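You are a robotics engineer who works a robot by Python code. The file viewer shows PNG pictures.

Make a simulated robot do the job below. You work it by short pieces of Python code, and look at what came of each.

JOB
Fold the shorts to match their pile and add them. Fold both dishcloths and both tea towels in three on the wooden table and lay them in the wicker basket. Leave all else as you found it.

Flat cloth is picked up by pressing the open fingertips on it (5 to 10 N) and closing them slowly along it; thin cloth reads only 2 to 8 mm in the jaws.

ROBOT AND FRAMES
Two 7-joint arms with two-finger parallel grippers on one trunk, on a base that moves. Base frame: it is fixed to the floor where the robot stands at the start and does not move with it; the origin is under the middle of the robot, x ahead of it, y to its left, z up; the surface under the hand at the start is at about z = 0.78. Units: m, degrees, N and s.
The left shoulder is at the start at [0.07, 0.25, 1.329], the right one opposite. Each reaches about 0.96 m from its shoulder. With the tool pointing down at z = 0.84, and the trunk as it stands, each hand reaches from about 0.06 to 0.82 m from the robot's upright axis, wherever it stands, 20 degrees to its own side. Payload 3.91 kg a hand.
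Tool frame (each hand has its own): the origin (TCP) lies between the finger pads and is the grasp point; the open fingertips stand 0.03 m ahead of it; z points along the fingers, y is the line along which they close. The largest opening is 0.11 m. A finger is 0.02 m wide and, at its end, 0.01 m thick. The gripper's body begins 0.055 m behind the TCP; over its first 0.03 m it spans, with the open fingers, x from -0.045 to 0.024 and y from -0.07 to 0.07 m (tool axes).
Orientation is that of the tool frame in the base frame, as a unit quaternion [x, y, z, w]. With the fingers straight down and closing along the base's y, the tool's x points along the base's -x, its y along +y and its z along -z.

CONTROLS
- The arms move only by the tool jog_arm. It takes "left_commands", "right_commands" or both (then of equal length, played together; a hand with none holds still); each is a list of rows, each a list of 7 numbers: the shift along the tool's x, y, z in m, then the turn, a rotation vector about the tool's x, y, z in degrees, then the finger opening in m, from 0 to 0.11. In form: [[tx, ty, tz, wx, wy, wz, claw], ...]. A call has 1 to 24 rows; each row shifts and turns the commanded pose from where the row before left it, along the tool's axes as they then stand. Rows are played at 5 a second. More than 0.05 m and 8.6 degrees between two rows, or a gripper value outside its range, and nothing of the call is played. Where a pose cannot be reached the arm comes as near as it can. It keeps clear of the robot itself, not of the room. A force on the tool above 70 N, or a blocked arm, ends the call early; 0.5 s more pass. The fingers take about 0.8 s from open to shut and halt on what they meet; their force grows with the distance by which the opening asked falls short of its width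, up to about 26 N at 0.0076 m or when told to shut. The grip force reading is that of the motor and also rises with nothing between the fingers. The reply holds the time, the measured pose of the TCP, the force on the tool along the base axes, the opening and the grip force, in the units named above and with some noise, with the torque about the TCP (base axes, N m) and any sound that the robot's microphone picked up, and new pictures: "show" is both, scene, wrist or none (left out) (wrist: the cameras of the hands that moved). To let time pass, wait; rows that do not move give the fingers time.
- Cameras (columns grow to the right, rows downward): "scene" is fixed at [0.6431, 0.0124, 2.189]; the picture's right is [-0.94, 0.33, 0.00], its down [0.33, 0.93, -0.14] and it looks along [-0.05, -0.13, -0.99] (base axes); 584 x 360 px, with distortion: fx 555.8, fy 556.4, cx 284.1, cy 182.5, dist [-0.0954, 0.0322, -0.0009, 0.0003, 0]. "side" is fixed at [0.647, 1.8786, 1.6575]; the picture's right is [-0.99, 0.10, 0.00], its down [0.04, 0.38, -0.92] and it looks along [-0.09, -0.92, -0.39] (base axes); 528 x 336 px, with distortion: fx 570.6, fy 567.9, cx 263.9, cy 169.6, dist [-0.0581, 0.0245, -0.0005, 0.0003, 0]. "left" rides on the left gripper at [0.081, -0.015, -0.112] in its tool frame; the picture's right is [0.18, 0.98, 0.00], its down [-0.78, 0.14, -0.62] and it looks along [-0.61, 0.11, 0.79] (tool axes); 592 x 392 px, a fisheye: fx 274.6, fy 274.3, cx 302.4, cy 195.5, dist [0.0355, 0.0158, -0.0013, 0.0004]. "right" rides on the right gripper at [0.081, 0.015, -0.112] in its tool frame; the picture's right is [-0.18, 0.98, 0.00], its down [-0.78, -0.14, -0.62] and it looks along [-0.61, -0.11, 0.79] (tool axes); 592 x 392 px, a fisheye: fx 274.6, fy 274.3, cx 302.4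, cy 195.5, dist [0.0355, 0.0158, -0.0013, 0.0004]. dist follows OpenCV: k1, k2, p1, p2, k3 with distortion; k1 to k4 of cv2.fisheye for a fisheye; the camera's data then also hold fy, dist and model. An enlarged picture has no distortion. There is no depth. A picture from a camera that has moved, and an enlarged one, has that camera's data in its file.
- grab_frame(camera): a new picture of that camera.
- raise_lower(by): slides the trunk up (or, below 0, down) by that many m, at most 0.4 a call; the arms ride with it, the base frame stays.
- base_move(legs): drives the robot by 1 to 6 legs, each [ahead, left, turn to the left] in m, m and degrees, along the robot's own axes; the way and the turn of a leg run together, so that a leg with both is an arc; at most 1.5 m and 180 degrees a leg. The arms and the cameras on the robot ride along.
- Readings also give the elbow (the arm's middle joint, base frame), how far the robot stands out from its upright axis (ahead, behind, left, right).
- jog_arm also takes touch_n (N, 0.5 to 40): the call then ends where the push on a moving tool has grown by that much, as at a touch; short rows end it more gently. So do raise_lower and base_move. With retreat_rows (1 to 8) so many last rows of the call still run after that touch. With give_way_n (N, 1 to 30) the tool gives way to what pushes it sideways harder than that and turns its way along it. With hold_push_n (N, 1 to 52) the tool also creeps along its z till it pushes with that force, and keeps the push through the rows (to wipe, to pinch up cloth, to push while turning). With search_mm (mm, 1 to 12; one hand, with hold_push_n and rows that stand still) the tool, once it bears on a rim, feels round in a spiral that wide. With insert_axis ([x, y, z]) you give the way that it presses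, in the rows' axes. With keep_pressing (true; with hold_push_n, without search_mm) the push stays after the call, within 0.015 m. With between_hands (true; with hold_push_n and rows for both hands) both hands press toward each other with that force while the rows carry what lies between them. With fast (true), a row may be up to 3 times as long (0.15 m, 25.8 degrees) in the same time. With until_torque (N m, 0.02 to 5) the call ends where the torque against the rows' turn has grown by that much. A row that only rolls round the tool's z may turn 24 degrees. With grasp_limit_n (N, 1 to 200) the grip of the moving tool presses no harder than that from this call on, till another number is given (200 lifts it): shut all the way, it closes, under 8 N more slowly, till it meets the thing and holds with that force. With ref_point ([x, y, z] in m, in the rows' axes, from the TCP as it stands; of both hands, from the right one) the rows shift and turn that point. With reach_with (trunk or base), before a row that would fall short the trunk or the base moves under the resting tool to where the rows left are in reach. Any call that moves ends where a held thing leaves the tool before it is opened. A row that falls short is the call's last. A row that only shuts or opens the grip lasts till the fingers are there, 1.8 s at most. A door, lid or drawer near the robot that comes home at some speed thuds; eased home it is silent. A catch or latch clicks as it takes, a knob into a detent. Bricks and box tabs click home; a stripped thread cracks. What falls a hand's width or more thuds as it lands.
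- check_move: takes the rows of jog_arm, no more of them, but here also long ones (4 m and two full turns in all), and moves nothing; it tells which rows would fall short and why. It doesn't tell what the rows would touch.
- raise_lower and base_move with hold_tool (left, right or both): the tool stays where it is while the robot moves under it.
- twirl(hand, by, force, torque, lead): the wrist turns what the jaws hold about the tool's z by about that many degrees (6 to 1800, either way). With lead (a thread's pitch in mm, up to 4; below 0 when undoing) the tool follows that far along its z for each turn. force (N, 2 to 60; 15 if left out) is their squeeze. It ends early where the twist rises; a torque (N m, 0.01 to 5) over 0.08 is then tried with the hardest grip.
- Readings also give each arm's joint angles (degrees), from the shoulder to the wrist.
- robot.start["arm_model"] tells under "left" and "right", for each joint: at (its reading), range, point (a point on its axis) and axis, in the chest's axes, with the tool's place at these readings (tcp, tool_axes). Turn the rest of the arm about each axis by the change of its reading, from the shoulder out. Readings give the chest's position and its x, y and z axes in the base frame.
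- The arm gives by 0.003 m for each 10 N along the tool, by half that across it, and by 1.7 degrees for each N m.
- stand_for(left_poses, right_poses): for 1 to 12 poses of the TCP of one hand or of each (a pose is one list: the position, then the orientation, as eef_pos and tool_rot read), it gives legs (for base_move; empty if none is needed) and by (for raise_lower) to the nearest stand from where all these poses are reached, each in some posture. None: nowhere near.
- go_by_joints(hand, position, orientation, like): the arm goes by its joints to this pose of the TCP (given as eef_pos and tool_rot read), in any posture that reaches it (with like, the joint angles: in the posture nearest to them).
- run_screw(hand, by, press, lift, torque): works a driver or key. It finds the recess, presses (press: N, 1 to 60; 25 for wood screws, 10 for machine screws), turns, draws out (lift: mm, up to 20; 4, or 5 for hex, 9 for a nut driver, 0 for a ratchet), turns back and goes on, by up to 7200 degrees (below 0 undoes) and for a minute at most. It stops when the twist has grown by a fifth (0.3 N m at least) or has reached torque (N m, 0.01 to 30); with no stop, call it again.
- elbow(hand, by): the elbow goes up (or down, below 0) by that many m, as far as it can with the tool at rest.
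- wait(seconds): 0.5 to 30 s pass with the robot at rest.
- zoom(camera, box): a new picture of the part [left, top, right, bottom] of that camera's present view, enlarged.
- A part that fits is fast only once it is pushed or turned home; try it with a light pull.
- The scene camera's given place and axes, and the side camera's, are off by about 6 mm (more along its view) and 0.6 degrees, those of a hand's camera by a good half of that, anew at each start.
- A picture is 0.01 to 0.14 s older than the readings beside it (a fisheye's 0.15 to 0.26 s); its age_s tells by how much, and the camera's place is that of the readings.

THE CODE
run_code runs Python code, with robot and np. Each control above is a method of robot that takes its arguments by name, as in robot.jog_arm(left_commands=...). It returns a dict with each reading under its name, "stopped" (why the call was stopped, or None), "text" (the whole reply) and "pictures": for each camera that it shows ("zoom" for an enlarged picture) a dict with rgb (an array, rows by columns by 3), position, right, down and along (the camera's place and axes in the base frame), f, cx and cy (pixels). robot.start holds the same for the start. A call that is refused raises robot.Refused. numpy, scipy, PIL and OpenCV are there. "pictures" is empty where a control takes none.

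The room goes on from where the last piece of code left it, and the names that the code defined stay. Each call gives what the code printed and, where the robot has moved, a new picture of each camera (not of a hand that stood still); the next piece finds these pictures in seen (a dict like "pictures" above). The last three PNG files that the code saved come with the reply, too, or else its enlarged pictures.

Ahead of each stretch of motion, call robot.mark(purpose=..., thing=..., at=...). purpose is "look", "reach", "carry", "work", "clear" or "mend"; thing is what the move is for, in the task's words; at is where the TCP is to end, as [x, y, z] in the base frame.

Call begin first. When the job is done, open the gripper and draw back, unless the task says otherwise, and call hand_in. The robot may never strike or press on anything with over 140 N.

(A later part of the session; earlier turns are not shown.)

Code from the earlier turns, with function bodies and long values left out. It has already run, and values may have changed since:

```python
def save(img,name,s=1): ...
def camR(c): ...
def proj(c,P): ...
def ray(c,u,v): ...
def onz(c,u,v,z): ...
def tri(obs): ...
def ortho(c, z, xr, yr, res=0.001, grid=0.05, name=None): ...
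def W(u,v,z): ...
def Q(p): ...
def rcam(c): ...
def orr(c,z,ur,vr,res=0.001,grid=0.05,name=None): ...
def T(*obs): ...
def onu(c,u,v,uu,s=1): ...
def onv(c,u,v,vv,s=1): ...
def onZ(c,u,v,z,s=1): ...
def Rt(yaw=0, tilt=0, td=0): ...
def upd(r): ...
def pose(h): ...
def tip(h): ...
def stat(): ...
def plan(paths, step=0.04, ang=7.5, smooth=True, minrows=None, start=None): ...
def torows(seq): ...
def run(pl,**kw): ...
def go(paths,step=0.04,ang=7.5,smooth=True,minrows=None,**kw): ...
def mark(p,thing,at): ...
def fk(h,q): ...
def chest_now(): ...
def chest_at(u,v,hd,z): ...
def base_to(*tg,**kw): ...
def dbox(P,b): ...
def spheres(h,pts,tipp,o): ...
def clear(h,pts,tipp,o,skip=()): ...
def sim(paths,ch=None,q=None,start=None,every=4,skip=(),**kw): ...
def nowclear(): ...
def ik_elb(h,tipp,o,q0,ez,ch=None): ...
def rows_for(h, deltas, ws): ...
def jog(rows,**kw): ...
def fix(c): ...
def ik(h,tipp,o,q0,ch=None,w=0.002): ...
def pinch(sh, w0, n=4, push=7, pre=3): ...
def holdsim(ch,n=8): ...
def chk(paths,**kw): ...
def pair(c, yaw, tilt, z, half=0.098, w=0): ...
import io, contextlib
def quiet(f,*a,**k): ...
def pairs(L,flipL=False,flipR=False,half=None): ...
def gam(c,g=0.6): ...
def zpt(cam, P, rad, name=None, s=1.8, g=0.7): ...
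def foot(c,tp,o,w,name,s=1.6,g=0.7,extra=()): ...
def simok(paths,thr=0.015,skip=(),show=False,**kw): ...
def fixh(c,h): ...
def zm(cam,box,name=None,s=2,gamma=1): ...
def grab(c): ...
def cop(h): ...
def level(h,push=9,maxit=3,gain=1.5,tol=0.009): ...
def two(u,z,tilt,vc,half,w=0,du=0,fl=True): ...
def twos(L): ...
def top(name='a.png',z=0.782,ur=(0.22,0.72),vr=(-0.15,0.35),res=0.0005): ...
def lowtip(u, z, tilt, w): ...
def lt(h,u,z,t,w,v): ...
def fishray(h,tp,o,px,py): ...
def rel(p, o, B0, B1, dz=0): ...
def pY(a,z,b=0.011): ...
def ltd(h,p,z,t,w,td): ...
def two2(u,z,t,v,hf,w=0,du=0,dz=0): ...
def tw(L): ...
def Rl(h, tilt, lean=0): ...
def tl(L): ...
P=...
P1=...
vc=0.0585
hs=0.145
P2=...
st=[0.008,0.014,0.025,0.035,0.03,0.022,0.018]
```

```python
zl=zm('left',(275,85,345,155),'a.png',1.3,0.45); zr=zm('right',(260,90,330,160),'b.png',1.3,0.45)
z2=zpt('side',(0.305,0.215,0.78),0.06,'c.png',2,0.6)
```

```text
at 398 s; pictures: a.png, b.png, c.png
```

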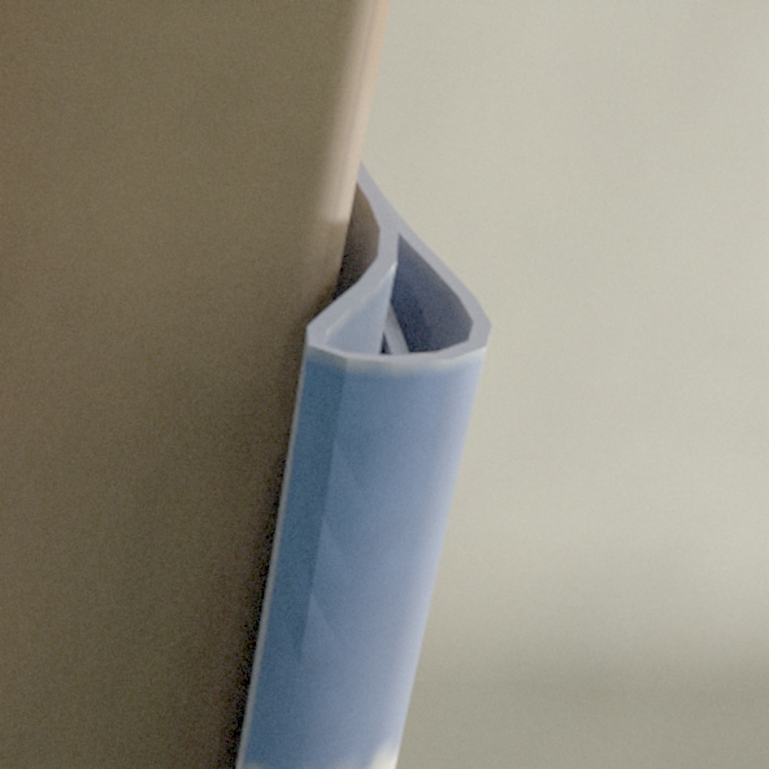

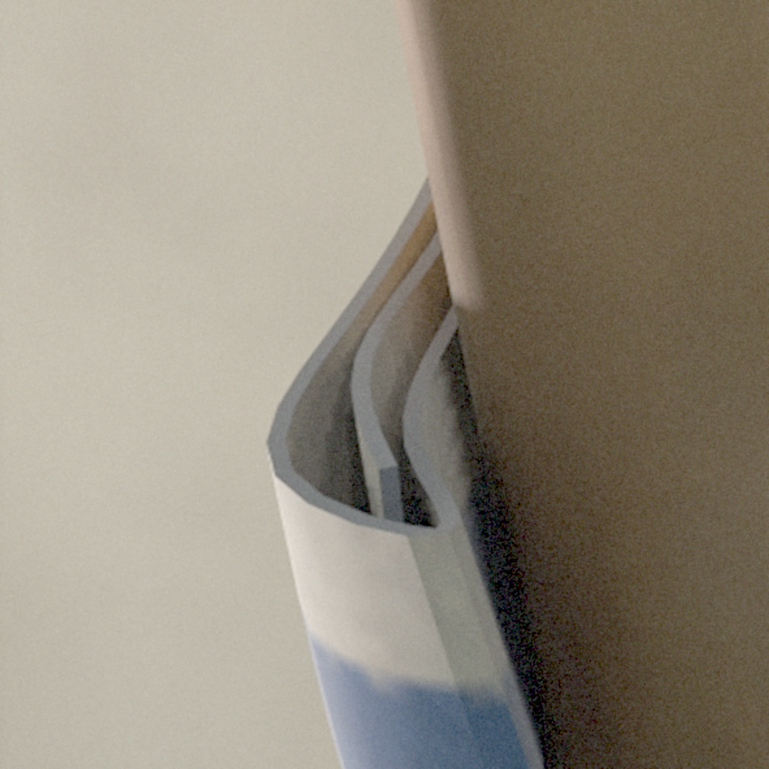

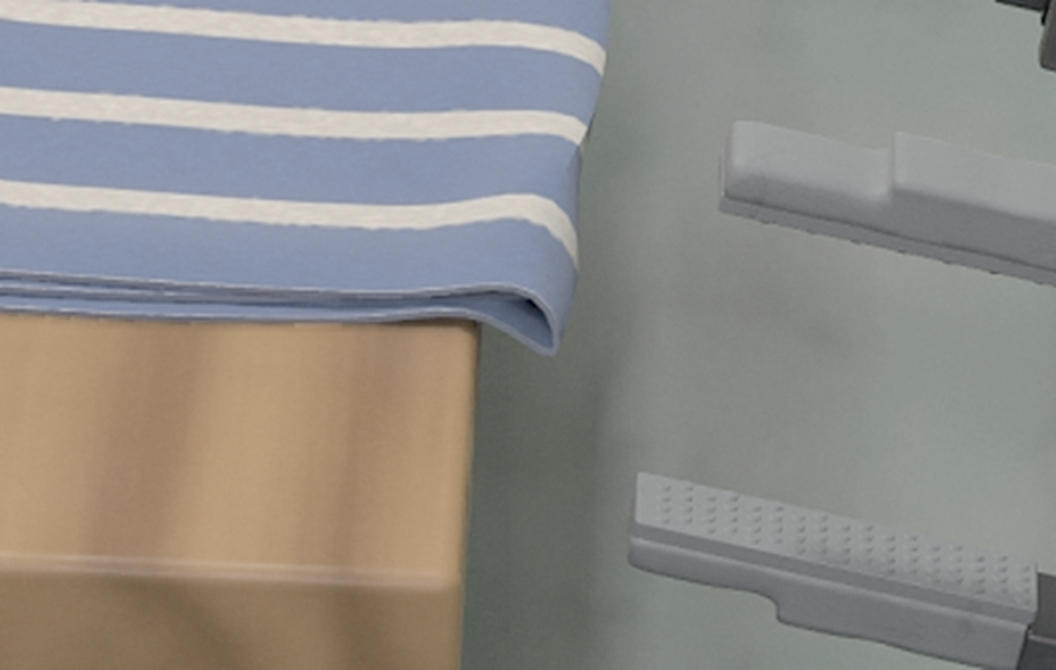

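```python
L=[(0.3015,0.752,98,0.056),(0.3035,0.766,95,0.042),(0.3045,0.775,93,0.026),(0.3045,0.778,92,0.012),(0.3045,0.7785,92,0.0)]
P={'left':[lt('left',u,z,t,w,0.200) for u,z,t,w in L],'right':[lt('right',u-0.002,z-0.0005,t,w,-0.0835) for u,z,t,w in L]}
print(chk(P,step=0.012))
mark('reach','blue striped tea towel',(0.303,vc,0.78)); go(P,step=0.012,minrows=[2,2,2,2,2])
jog({h:[[0,0,0,0,0,0,0]]*2 for h in ('left','right')}); stat()
zl=zm('left',(260,90,360,190),'a.png',1.2,0.5); zr=zm('right',(245,100,345,200),'b.png',1.2,0.5)
z2=zpt('side',(0.32,0.1,0.78),0.10,'c.png',2,0.6)
```

```text
every row is in reach
t 402.0 stopped None base [-0.1887  0.17  ] -8.4 chest z 1.3095
left tip [0.3054 0.2004 0.781 ] z [1.   0.   0.04] x [-0.  1.  0.] w 0.0036 g 26.1 F [-1.4 -0.2  5.4] elb [-0.15   0.448  0.917] [-12.4, 6.2, -36.7, 83.8, -113.1, -50.8, 28.0]
right tip [ 0.3021 -0.0837  0.7785] z [ 1.   -0.    0.03] x [-0. -1. -0.] w 0.0038 g 26.1 F [1.2 0.4 0.8] elb [-0.252 -0.033  0.924] [-17.5, -5.9, 0.7, 86.3, -26.9, 24.7, -70.3]
at 402 s; pictures: scene, right, left, side, a.png, b.png, c.png
```

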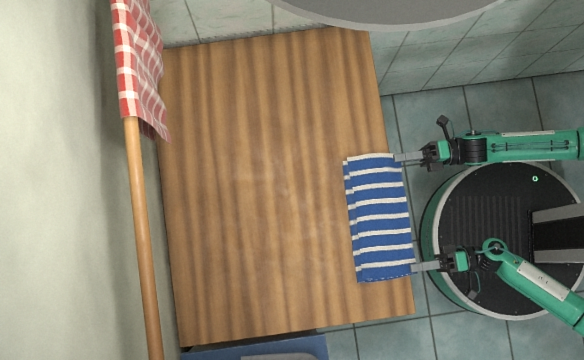

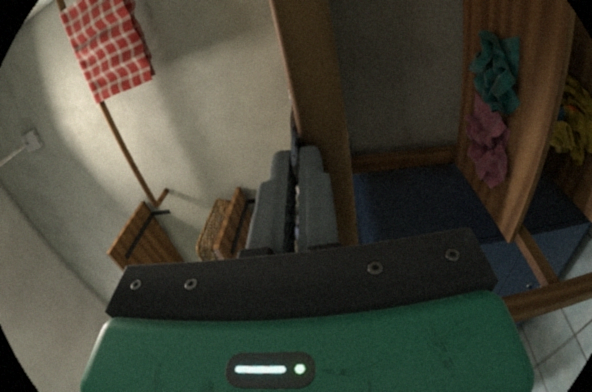

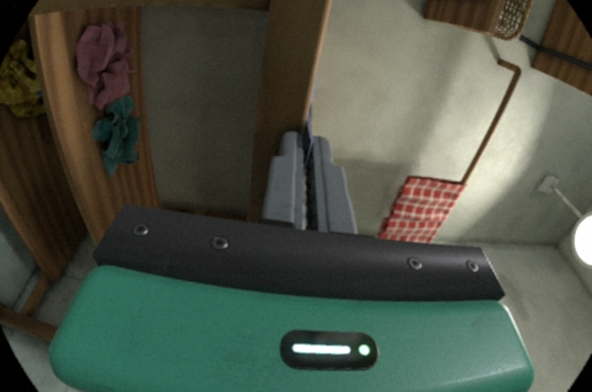

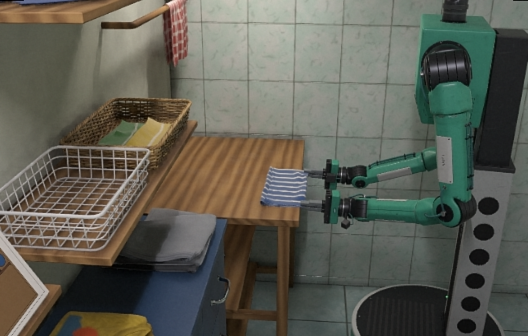

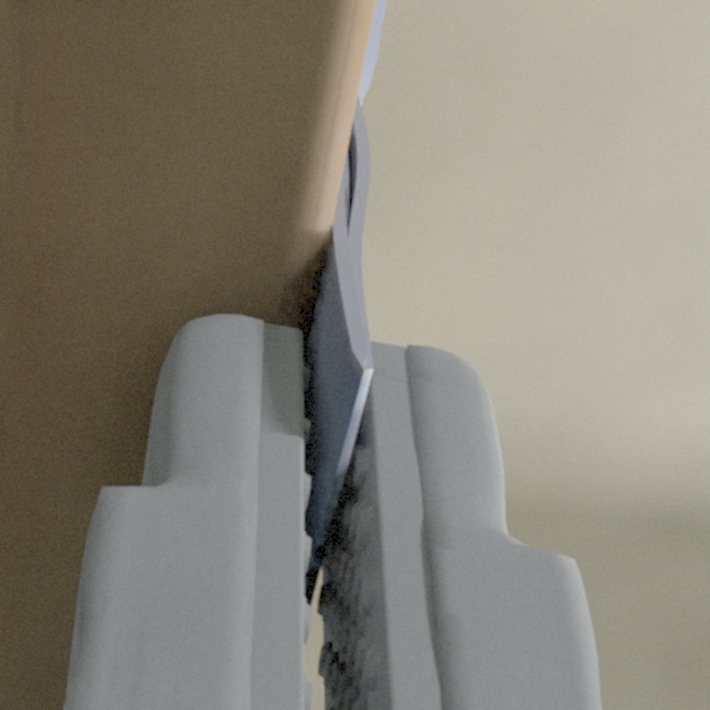

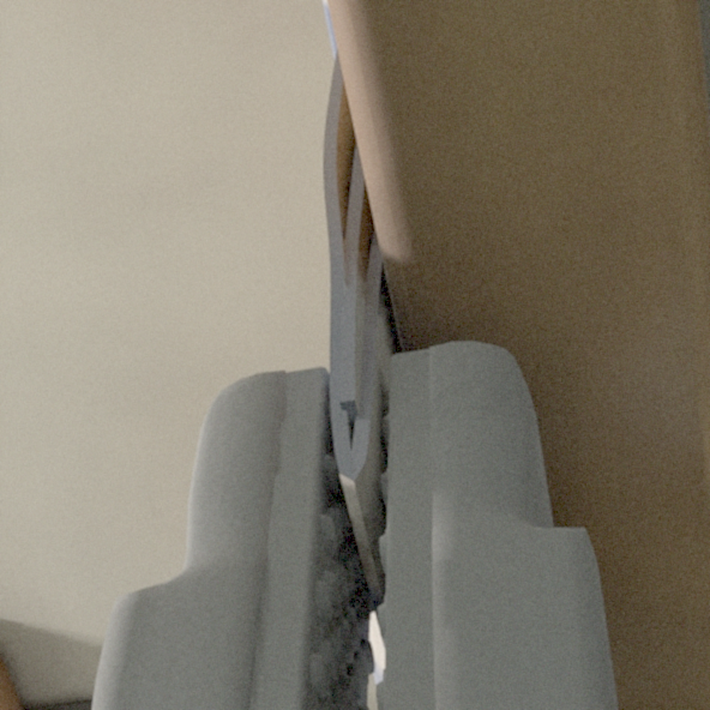

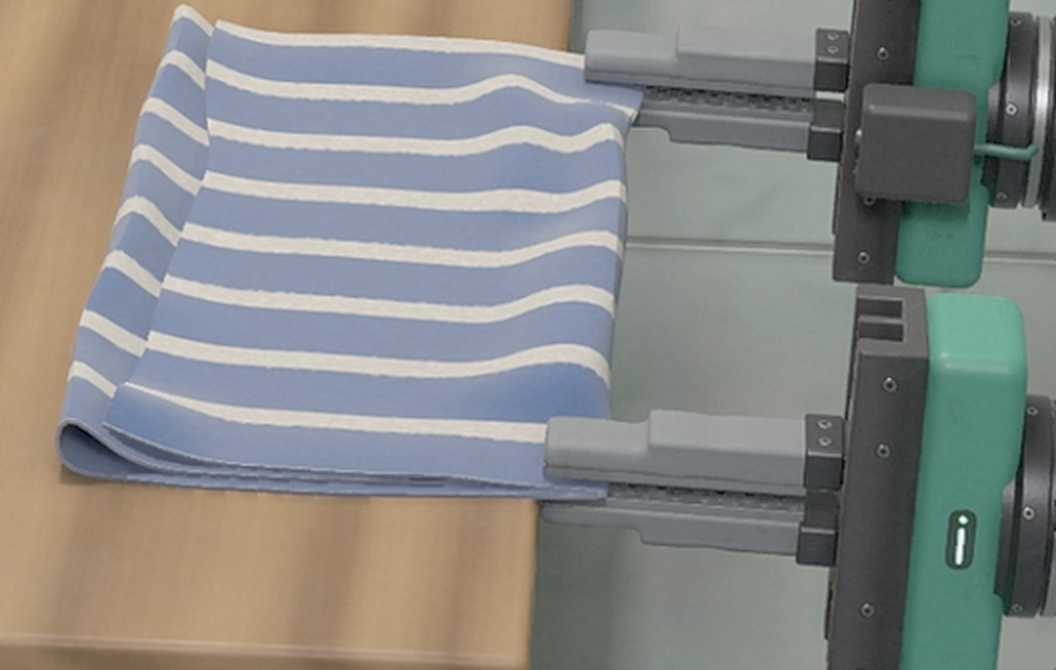

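```python
vc=0.0583; hs=0.142
Pl=twos([(0.304,0.80,91,vc,hs,0,0.0015),(0.322,0.86,88,vc,hs,0,0.001),(0.315,0.95,86,vc,hs,0,0)])
print(simok(Pl,skip=('table',),step=[0.012,0.025,0.03]))
f=io.StringIO()
with contextlib.redirect_stdout(f): qend=sim(Pl,skip=('table',),step=[0.012,0.025,0.03])
B0=(-0.1887,0.17,-8.4)
for B1 in [(-0.02,0.66,-8.4),(0.0,0.65,-10),(0.01,0.66,-8.4)]:
    st={h:(*rel(Pl[h][-1][0],Pl[h][-1][1],B0,B1,0.19),0) for h in Pl}
    vb=0.551
    Pb=twos([(0.53,1.27,80,vb,hs,0),(0.64,1.35,70,vb,hs,0),(0.76,1.335,64,vb,hs,0),(0.812,1.29,58,vb,hs,0),(0.76,1.228,42,vb,hs,0),(0.702,1.168,28,vb,hs,0)])
    print(B1,st['left'][0]); sim(Pb,ch=chest_at(*B1,1.50),q=qend,start=st,every=5,skip=('baskets','shelf'),step=0.025)
```

```text
left worst (0.32, 'handles', 'body', 4) | right worst (0.272, 'swall', 'cam', 2)
True
(-0.02, 0.66, -8.4) (np.float64(0.4837), np.float64(0.6903), 1.14)
l 0 [0.48 0.69 1.14] e0.000 elb [-0.04  0.9   1.12] [-21  -1 -29 117 -82 -36 -20] (0.331, 'cab', 'body')
l 5 [0.52 0.69 1.25] e0.000 elb [0.04 0.88 1.1 ] [-10  -3 -31 130 -52 -53 -54] (0.251, 'upshelf', 'body')
l 10 [0.6  0.69 1.34] e0.000 elb [0.18 0.82 1.12] [ 12  -8 -25 128 -34 -74 -71] (0.122, 'upshelf', 'body')
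l 15 [0.71 0.69 1.34] e0.000 elb [0.29 0.82 1.16] [ 29  -6 -17 110 -23 -78 -71] (0.058, 'upshelf', 'body')
l 20 [0.81 0.69 1.29] e0.000 elb [0.35 0.82 1.2 ] [ 38  -4 -14  88 -16 -73 -69] (0.057, 'upshelf', 'wrist')
l 25 [0.75 0.69 1.21] e0.000 elb [0.32 0.82 1.19] [ 35  -5 -13  91 -11 -90 -71] (0.079, 'upshelf', 'wrist')
l 28 [0.7  0.69 1.17] e0.000 elb [0.31 0.82 1.17] [ 32  -6 -13  92  -9 -98 -70] (0.103, 'upshelf', 'wrist')
left worst (0.04, 'upshelf', 'wrist', 18)
r 0 [0.48 0.41 1.14] e0.000 elb [-0.1   0.37  1.12] [-20   8 -12 119 -22 -14 -65] (0.305, 'table', 'body')
r 5 [0.52 0.41 1.25] e0.000 elb [-0.01  0.32  1.11] [ -5  14 -17 131 -12 -44 -69] (0.251, 'upshelf', 'body')
r 10 [0.6  0.41 1.34] e0.000 elb [0.15 0.31 1.13] [ 19  11 -18 126  -1 -69 -73] (0.122, 'upshelf', 'body')
r 15 [0.71 0.41 1.34] e0.000 elb [0.25 0.32 1.18] [ 35   7 -18 105   4 -71 -75] (0.058, 'upshelf', 'body')
r 20 [0.81 0.41 1.29] e0.000 elb [0.31 0.34 1.23] [ 45   3 -19  80   6 -64 -78] (0.057, 'upshelf', 'wrist')
r 25 [0.75 0.41 1.21] e0.000 elb [0.29 0.34 1.21] [ 41   4 -20  83  10 -83 -78] (0.079, 'upshelf', 'wrist')
r 28 [0.7  0.41 1.17] e0.000 elb [0.27 0.34 1.2 ] [ 38   5 -20  84  12 -92 -78] (0.103, 'upshelf', 'wrist')
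right worst (0.04, 'upshelf', 'wrist', 18)
(0.0, 0.65, -10) (np.float64(0.5043496405991507), np.float64(0.6662240570606611), 1.14)
l 0 [0.5  0.67 1.14] e0.000 elb [-0.01  0.89  1.12] [-21  -1 -29 117 -82 -36 -20] (0.322, 'cab', 'body')
l 5 [0.52 0.69 1.25] e0.000 elb [0.04 0.88 1.11] [-13  -1 -30 133 -53 -53 -53] (0.249, 'upshelf', 'body')
l 10 [0.6  0.69 1.34] e0.000 elb [0.19 0.82 1.11] [  9  -7 -24 133 -35 -76 -72] (0.123, 'upshelf', 'body')
l 15 [0.71 0.69 1.34] e0.000 elb [0.3  0.81 1.15] [ 26  -5 -15 116 -23 -80 -72] (0.058, 'upshelf', 'body')
l 20 [0.81 0.69 1.29] e0.000 elb [0.35 0.81 1.19] [ 35  -4 -11  95 -16 -75 -71] (0.057, 'upshelf', 'wrist')
l 25 [0.75 0.69 1.21] e0.000 elb [0.33 0.81 1.17] [ 31  -5 -10  97 -12 -92 -73] (0.079, 'upshelf', 'wrist')
l 28 [0.7  0.69 1.17] e0.000 elb [0.31 0.81 1.16] [  28   -6  -10   98  -10 -100  -73] (0.103, 'upshelf', 'wrist')
left worst (0.04, 'upshelf', 'wrist', 18)
r 0 [0.5  0.38 1.14] e0.000 elb [-0.09  0.36  1.12] [-20   8 -12 119 -22 -14 -65] (0.3, 'table', 'body')
r 5 [0.52 0.41 1.25] e0.000 elb [-0.01  0.32  1.11] [ -7  12 -19 132 -13 -44 -70] (0.25, 'upshelf', 'body')
r 10 [0.6  0.41 1.34] e0.000 elb [0.15 0.32 1.13] [ 17   8 -20 129  -3 -70 -75] (0.122, 'upshelf', 'body')
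r 15 [0.71 0.41 1.34] e0.000 elb [0.26 0.33 1.18] [ 33   4 -19 108   2 -72 -76] (0.058, 'upshelf', 'body')
r 20 [0.81 0.41 1.29] e0.000 elb [0.31 0.34 1.22] [ 43   1 -19  83   4 -66 -78] (0.057, 'upshelf', 'wrist')
r 25 [0.75 0.41 1.21] e0.000 elb [0.29 0.34 1.2 ] [ 39   2 -20  86   8 -85 -79] (0.079, 'upshelf', 'wrist')
r 28 [0.7  0.41 1.17] e0.000 elb [0.28 0.34 1.19] [ 36   2 -20  87   9 -93 -79] (0.103, 'upshelf', 'wrist')
right worst (0.04, 'upshelf', 'wrist', 18)
(0.01, 0.66, -8.4) (np.float64(0.5137), np.float64(0.6903), 1.14)
l 0 [0.51 0.69 1.14] e0.000 elb [-0.01  0.9   1.12] [-21  -1 -29 117 -82 -36 -20] (0.319, 'cab', 'body')
l 5 [0.53 0.69 1.25] e0.000 elb [0.04 0.88 1.11] [-13  -3 -33 132 -55 -52 -53] (0.247, 'upshelf', 'body')
l 10 [0.6  0.69 1.34] e0.000 elb [0.18 0.81 1.11] [  8  -9 -27 132 -37 -75 -72] (0.123, 'upshelf', 'body')
l 15 [0.71 0.69 1.34] e0.000 elb [0.3  0.82 1.15] [ 26  -7 -18 115 -25 -80 -71] (0.058, 'upshelf', 'body')
l 20 [0.81 0.69 1.29] e0.000 elb [0.36 0.82 1.19] [ 35  -5 -14  94 -17 -76 -69] (0.057, 'upshelf', 'wrist')
l 25 [0.75 0.69 1.21] e0.000 elb [0.33 0.82 1.17] [ 31  -6 -14  97 -12 -92 -71] (0.079, 'upshelf', 'wrist')
l 28 [0.7  0.69 1.17] e0.000 elb [0.32 0.82 1.16] [  28   -6  -14   97  -10 -100  -70] (0.103, 'upshelf', 'wrist')
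left worst (0.04, 'upshelf', 'wrist', 18)
r 0 [0.51 0.41 1.14] e0.000 elb [-0.07  0.37  1.12] [-20   8 -12 119 -22 -14 -65] (0.305, 'table', 'body')
r 5 [0.53 0.41 1.25] e0.000 elb [-0.01  0.32  1.11] [ -9  14 -17 134 -12 -43 -69] (0.247, 'upshelf', 'body')
r 10 [0.6  0.41 1.34] e0.000 elb [0.16 0.31 1.13] [ 15  12 -17 132  -1 -71 -73] (0.123, 'upshelf', 'body')
r 15 [0.71 0.41 1.34] e0.000 elb [0.26 0.32 1.17] [ 32   8 -18 111   4 -73 -75] (0.058, 'upshelf', 'body')
r 20 [0.81 0.41 1.29] e0.000 elb [0.32 0.34 1.21] [ 41   4 -19  87   6 -68 -77] (0.057, 'upshelf', 'wrist')
r 25 [0.75 0.41 1.21] e0.000 elb [0.3  0.33 1.2 ] [ 38   5 -19  90  10 -86 -78] (0.079, 'upshelf', 'wrist')
r 28 [0.7  0.41 1.17] e0.000 elb [0.28 0.33 1.18] [ 35   6 -19  91  12 -94 -78] (0.103, 'upshelf', 'wrist')
right worst (0.04, 'upshelf', 'wrist', 18)
at 402 s; pictures: scene, side
```

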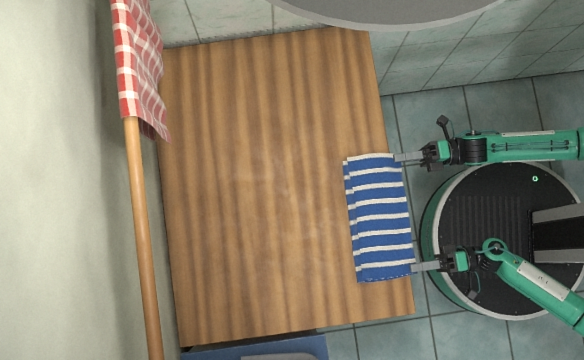

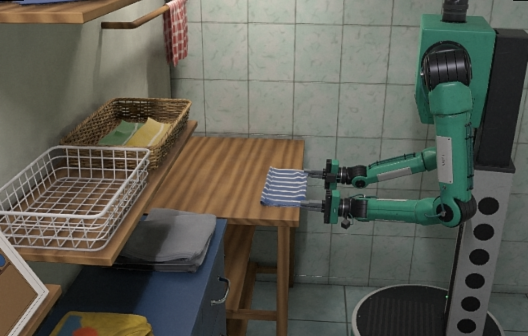

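```python
mark('carry','blue striped tea towel',(0.702,0.551,1.168)); go(Pl,step=[0.012,0.025,0.03]); upd(robot.raise_lower(by=0.19)); stat()
z2=zpt('side',(0.32,0.06,1.08),0.14,'a.png',2,0.6)
z3=zpt('scene',(0.32,0.06,1.08),0.18,'b.png',2,0.6)
```

```text
t 407.2 stopped None base [-0.1887  0.17  ] -8.4 chest z 1.4993
left tip [0.3152 0.1999 1.136 ] z [ 1.   -0.   -0.08] x [ 0.  1. -0.] w 0.0036 g 26.4 F [-1.2 -1.2 -0.5] elb [-0.22   0.393  1.123] [-21.8, -3.4, -26.7, 116.4, -81.7, -33.1, -21.6]
right tip [ 0.3144 -0.0834  1.1399] z [ 1.   -0.   -0.07] x [-0. -1.  0.] w 0.0038 g 25.9 F [1.6 0.4 0.1] elb [-0.272 -0.125  1.117] [-18.5, 8.1, -12.6, 118.8, -23.8, -14.5, -63.0]
at 408 s; pictures: scene, right, left, side, a.png, b.png
```

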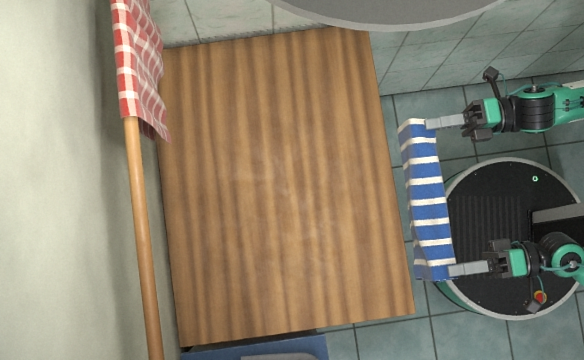

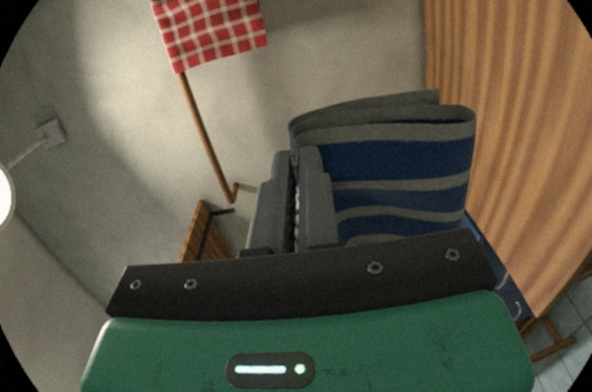

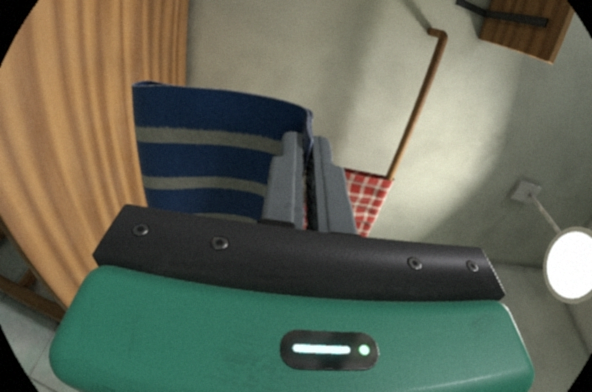

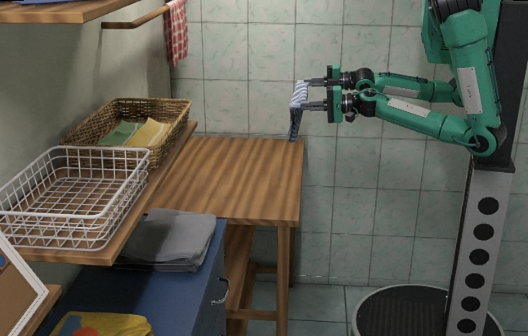

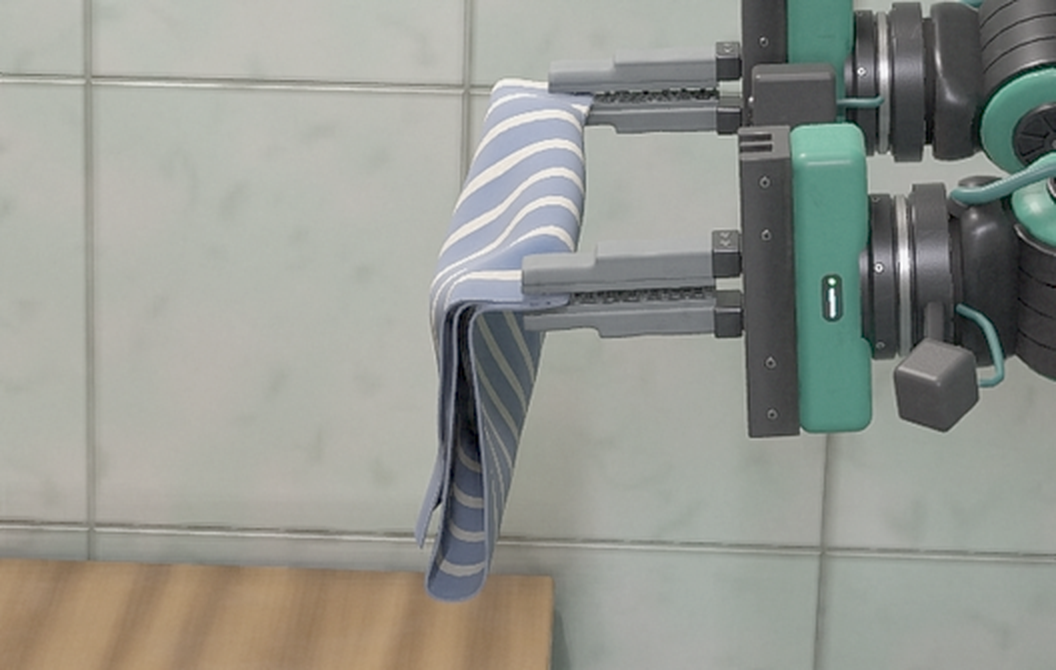

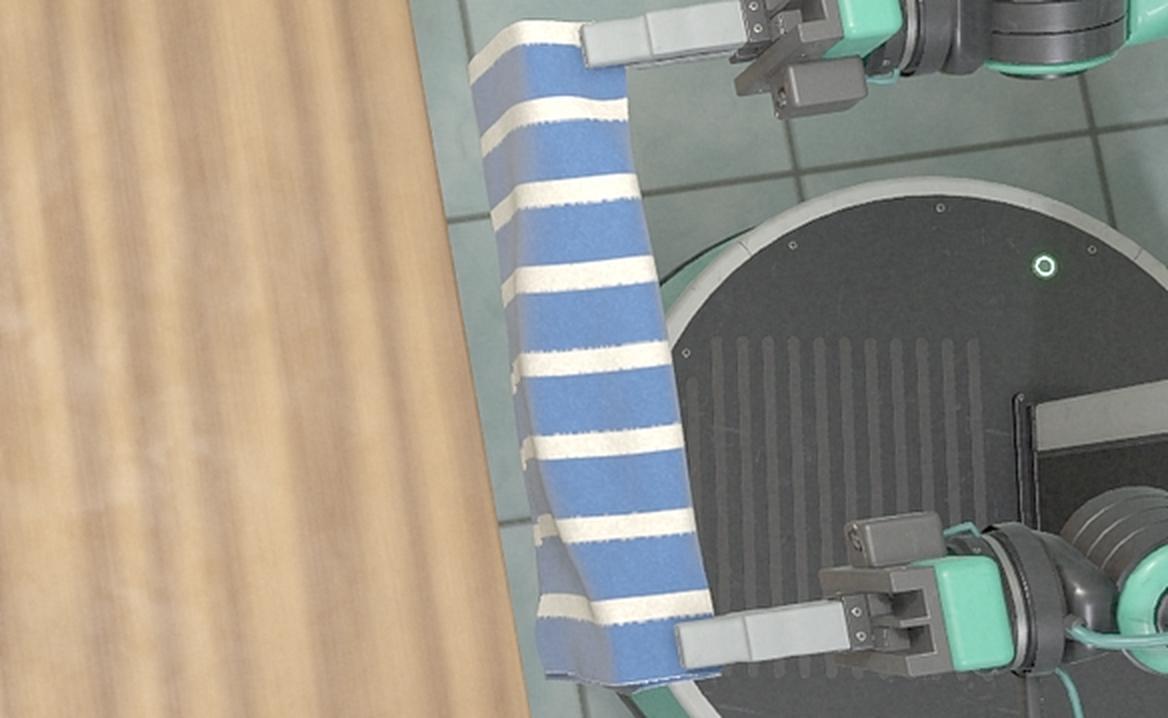

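```python
base_to((-0.02,0.66,-8.4)); stat()
z2=zpt('side',(0.72,0.55,1.17),0.2,'a.png',2,0.6)
```

```text
[[0.0952544908423755, 0.5094197576907292, 0.0]] None
t 411.1 stopped None base [-0.0262  0.6613] -8.4 chest z 1.4993
left tip [0.483  0.692  1.1368] z [ 1.   -0.   -0.08] x [ 0.  1. -0.] w 0.0036 g 26.0 F [-1.6 -1.   0. ] elb [-0.052  0.886  1.123] [-21.7, -3.4, -26.8, 116.4, -81.6, -33.1, -21.8]
right tip [0.4821 0.4089 1.1406] z [ 1.   -0.   -0.07] x [-0. -1.  0.] w 0.0038 g 25.9 F [1.9 0.7 0.9] elb [-0.105  0.369  1.117] [-18.4, 8.1, -12.6, 118.9, -23.8, -14.5, -63.0]
at 411 s; pictures: scene, right, left, side, a.png
```

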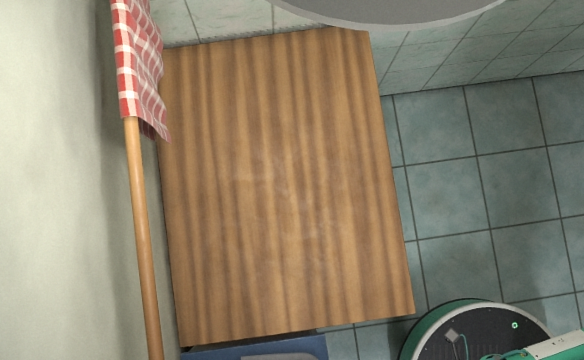

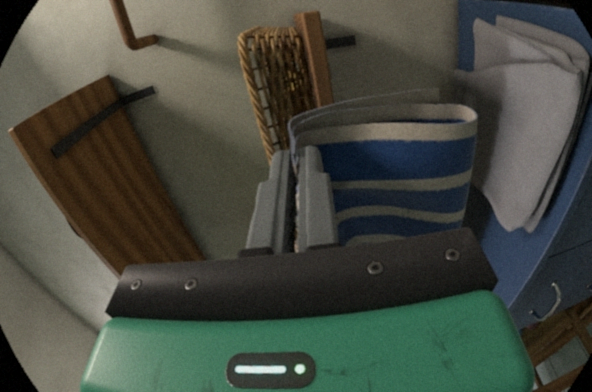

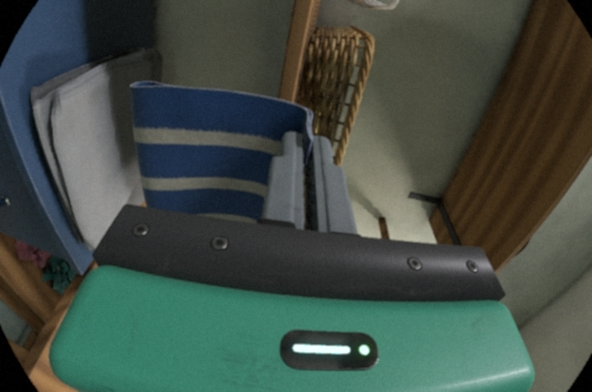

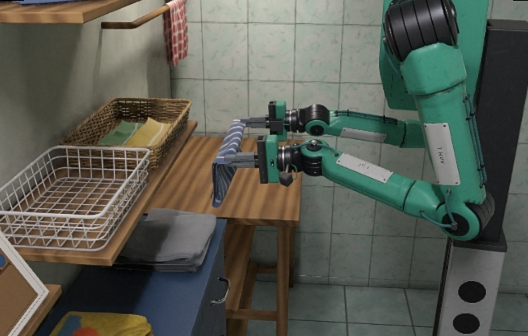

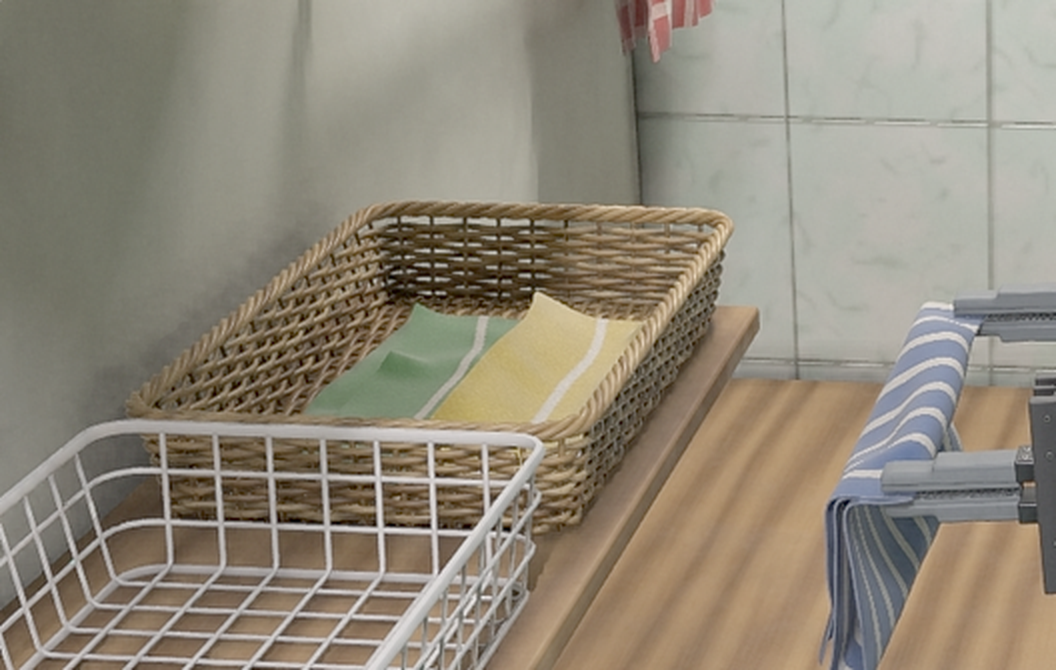

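```python
vb=0.549; hs=0.1417
Pb=twos([(0.52,1.27,82,vb,hs,0),(0.60,1.345,76,vb,hs,0),(0.72,1.337,70,vb,hs,0),(0.805,1.295,64,vb,hs,0)])
st=[0.035,0.03,0.03,0.02]
if simok(Pb,step=st):
    go(Pb,step=st); stat()
    z2=zpt('side',(0.76,0.55,1.22),0.16,'a.png',2,0.6)
```

```text
left worst (0.066, 'upshelf', 'wrist', 16) | right worst (0.066, 'upshelf', 'wrist', 16)
t 415.5 stopped None base [-0.0262  0.6613] -8.4 chest z 1.4994
left tip [0.8043 0.691  1.2958] z [ 0.9   0.   -0.43] x [-0.  1. -0.] w 0.0036 g 25.6 F [-1.8 -1.  -0.2] elb [0.316 0.806 1.188] [35.2, -7.7, -10.8, 91.1, -21.6, -66.0, -70.8]
right tip [0.8045 0.4071 1.2957] z [ 0.9  -0.   -0.43] x [-0. -1.  0.] w 0.0038 g 26.2 F [1.2 0.2 0. ] elb [0.284 0.326 1.221] [42.9, 6.4, -22.0, 83.4, 5.4, -58.5, -73.8]
at 416 s; pictures: scene, right, left, side, a.png
```

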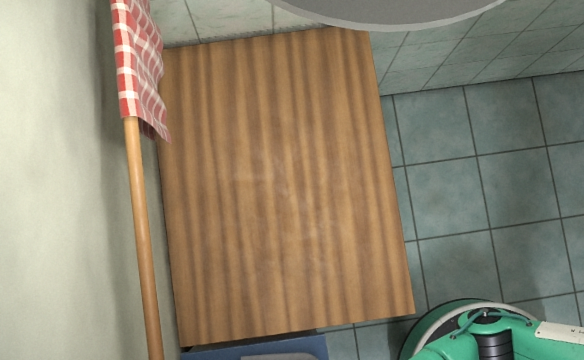

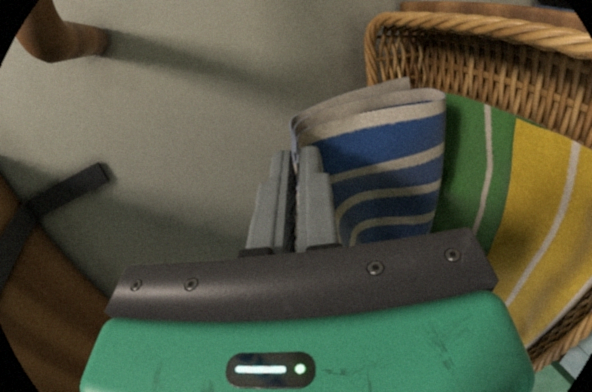

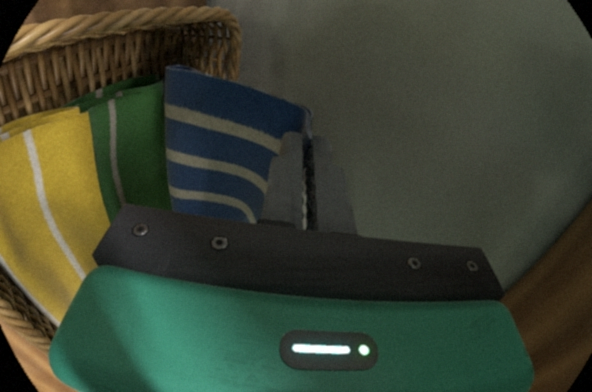

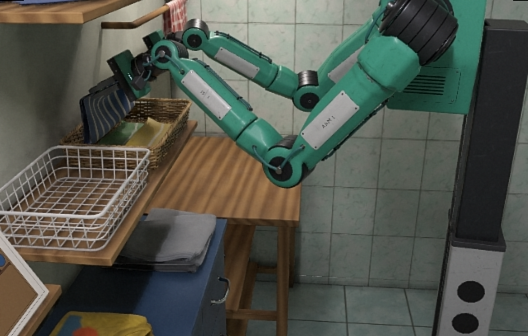

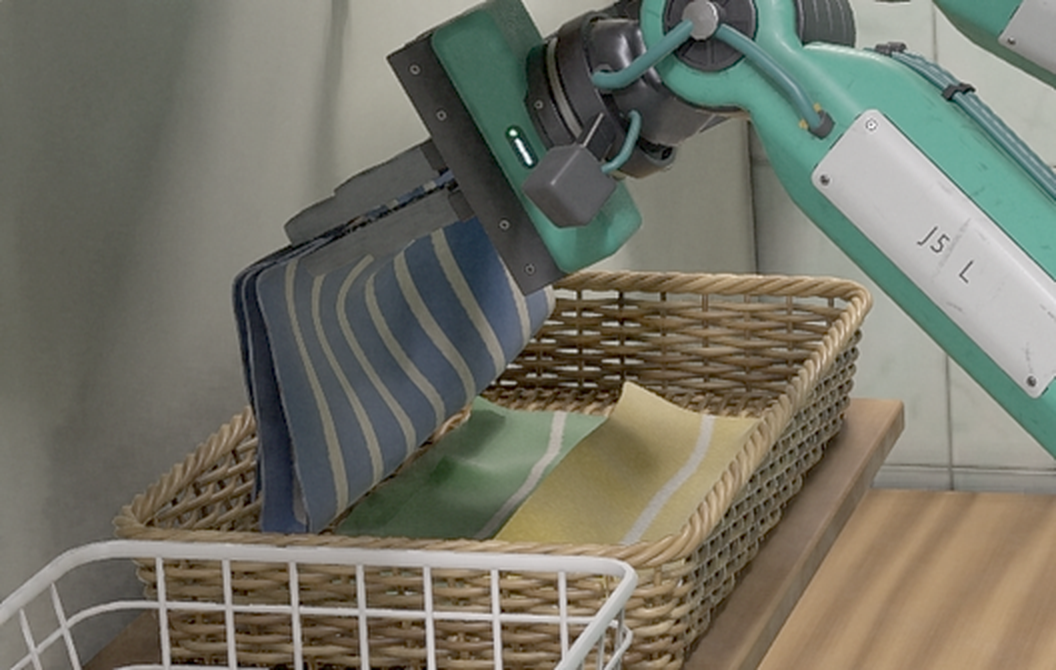

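```python
print(onv(z2,285,535,0.708,2),onv(z2,292,243,0.70,2))
Pb=twos([(0.809,1.274,60,vb,hs,0),(0.762,1.224,45,vb,hs,0),(0.706,1.172,29,vb,hs,0)])
st=[0.01,0.014,0.014]
if simok(Pb,step=st,skip=('baskets','shelf')):
    go(Pb,step=st); stat()
    z2=zpt('side',(0.74,0.55,1.19),0.15,'a.png',2,0.6)
    save(255*(grab('left')['rgb']/255.)**0.55,'b.png',1.7); save(255*(grab('right')['rgb']/255.)**0.7,'c.png',1.7)
```

```text
[0.8232 0.708  1.1768] [0.8075 0.7    1.3044]
left worst (0.073, 'upshelf', 'wrist', 0) | right worst (0.073, 'upshelf', 'wrist', 0)
t 421.1 stopped None base [-0.0262  0.6613] -8.4 chest z 1.499
left tip [0.7056 0.6918 1.1728] z [ 0.48  0.   -0.88] x [0. 1. 0.] w 0.0036 g 25.9 F [-0.5 -0.5  0.1] elb [0.291 0.786 1.177] [31.8, -11.3, -7.0, 91.3, -14.9, -96.3, -76.4]
right tip [0.7062 0.409  1.1722] z [ 0.48  0.01 -0.88] x [ 0. -1. -0.] w 0.0036 g 26.2 F [ 0.8 -0.3 -0.1] elb [0.272 0.322 1.209] [40.6, 7.2, -23.0, 83.5, 15.3, -90.4, -75.7]
at 421 s; pictures: scene, right, left, side, a.png, b.png, c.png
```

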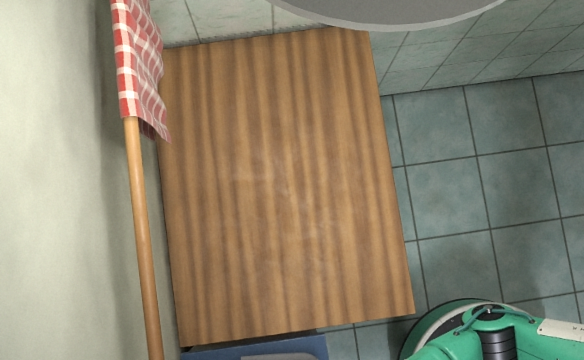

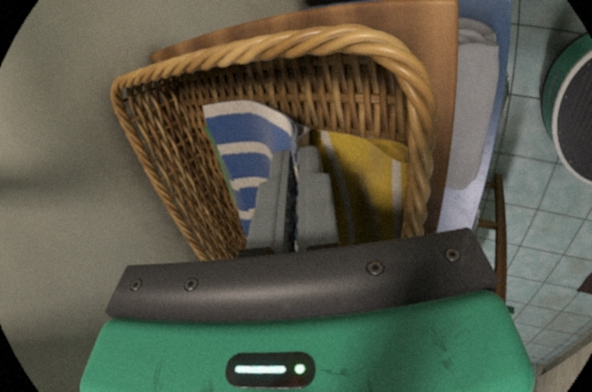

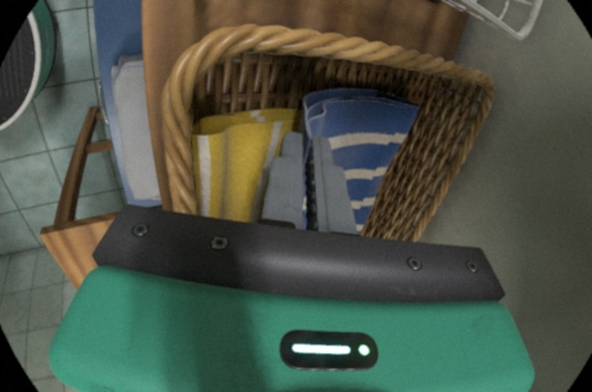

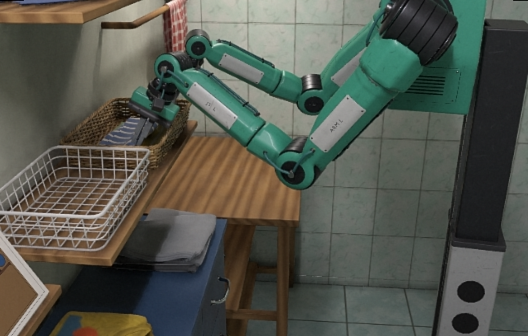

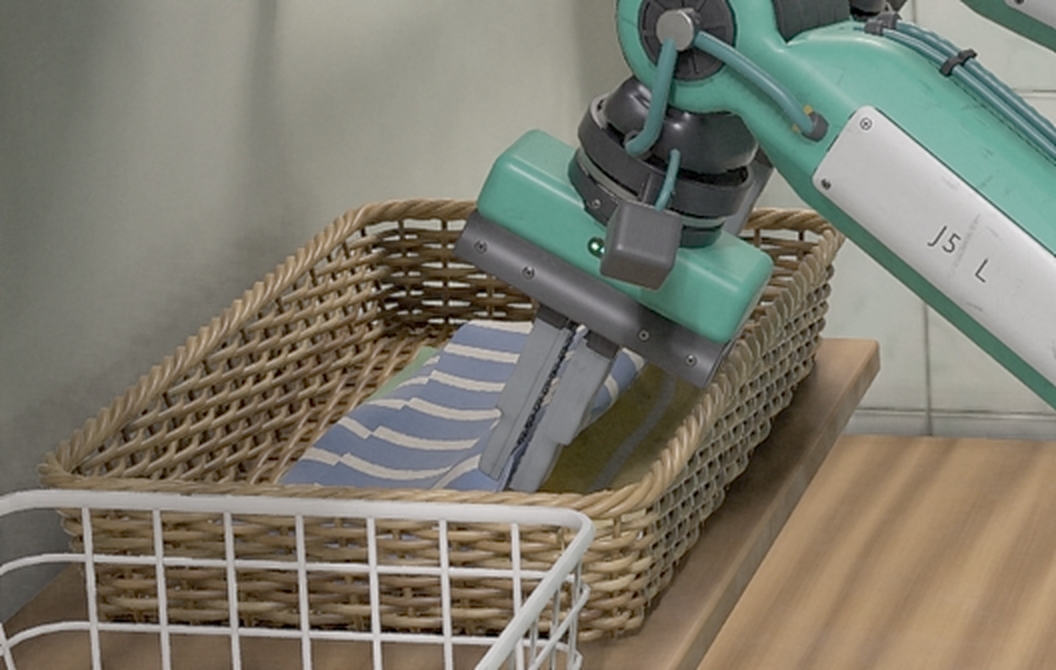

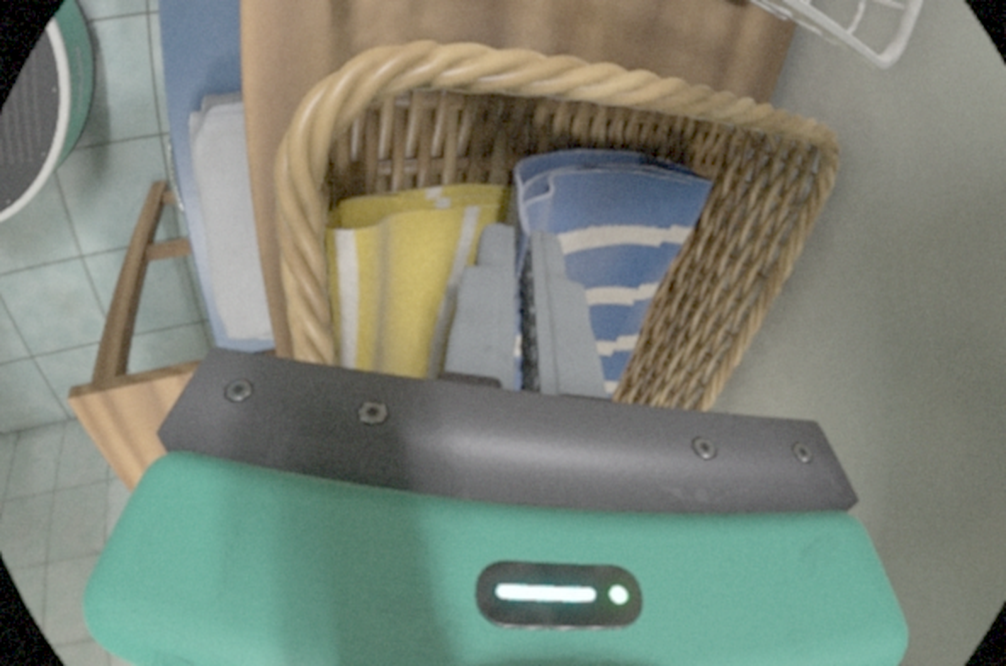

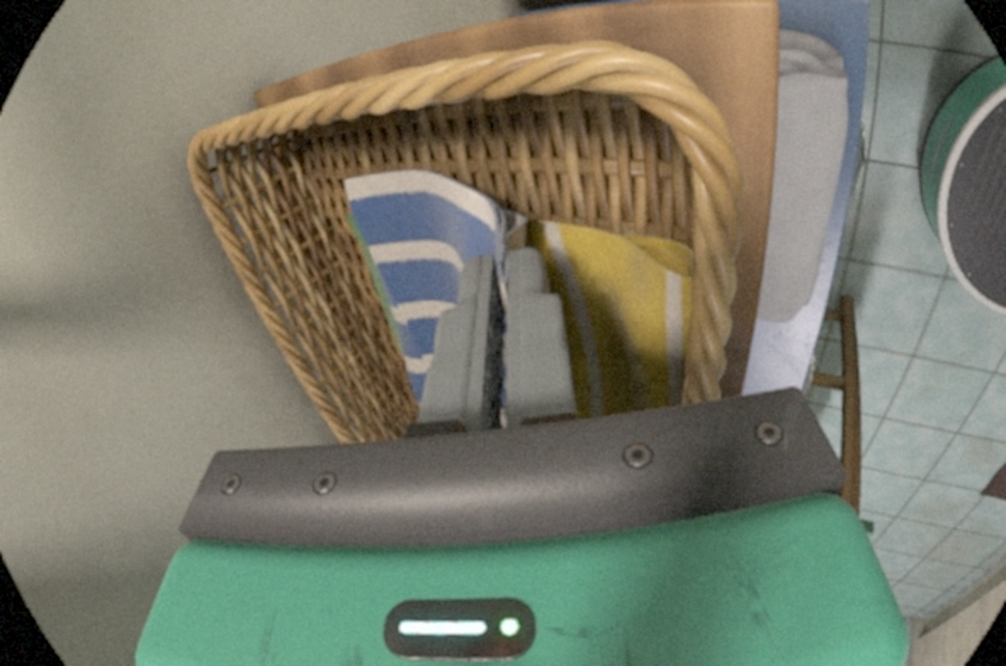

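```python
Pb=twos([(0.692,1.159,27,vb,hs,0),(0.693,1.161,27,vb,hs,0.02),(0.693,1.161,27,vb,hs,0.02)])
r=go(Pb,minrows=[3,2,1]); 
if not r['stopped']:
    Pc=twos([(0.680,1.174,19,vb,hs,0.021),(0.667,1.225,22,vb,hs,0.024),(0.63,1.27,40,vb,hs,0.026)])
    st=[0.008,0.02,0.03]
    if simok(Pc,step=st,skip=('baskets','shelf')):
        mark('clear','blue striped tea towel',(0.63,vb,1.27)); go(Pc,step=st)
stat()
z2=zpt('side',(0.74,0.55,1.17),0.15,'a.png',2,0.6)
save(255*(grab('left')['rgb']/255.)**0.55,'b.png',1.7); save(255*(grab('right')['rgb']/255.)**0.7,'c.png',1.7)
```

```text
left worst (0.04, 'upshelf', 'wrist', 6) | right worst (0.04, 'upshelf', 'wrist', 6)
t 426.3 stopped None base [-0.0262  0.6613] -8.4 chest z 1.4998
left tip [0.6297 0.69   1.2703] z [ 0.64 -0.   -0.77] x [-0.  1. -0.] w 0.0259 g 0.1 F [-1.3 -0.6 -0.1] elb [0.269 0.801 1.16 ] [27.6, -9.2, -16.4, 113.6, -17.9, -105.1, -73.2]
right tip [0.6293 0.4072 1.27  ] z [ 0.64  0.   -0.77] x [-0. -1. -0.] w 0.026 g 0.0 F [1.1 0.  0.1] elb [0.236 0.3   1.187] [34.8, 11.0, -20.9, 109.4, 13.6, -98.2, -72.0]
at 426 s; pictures: scene, right, left, side, a.png, b.png, c.png
```

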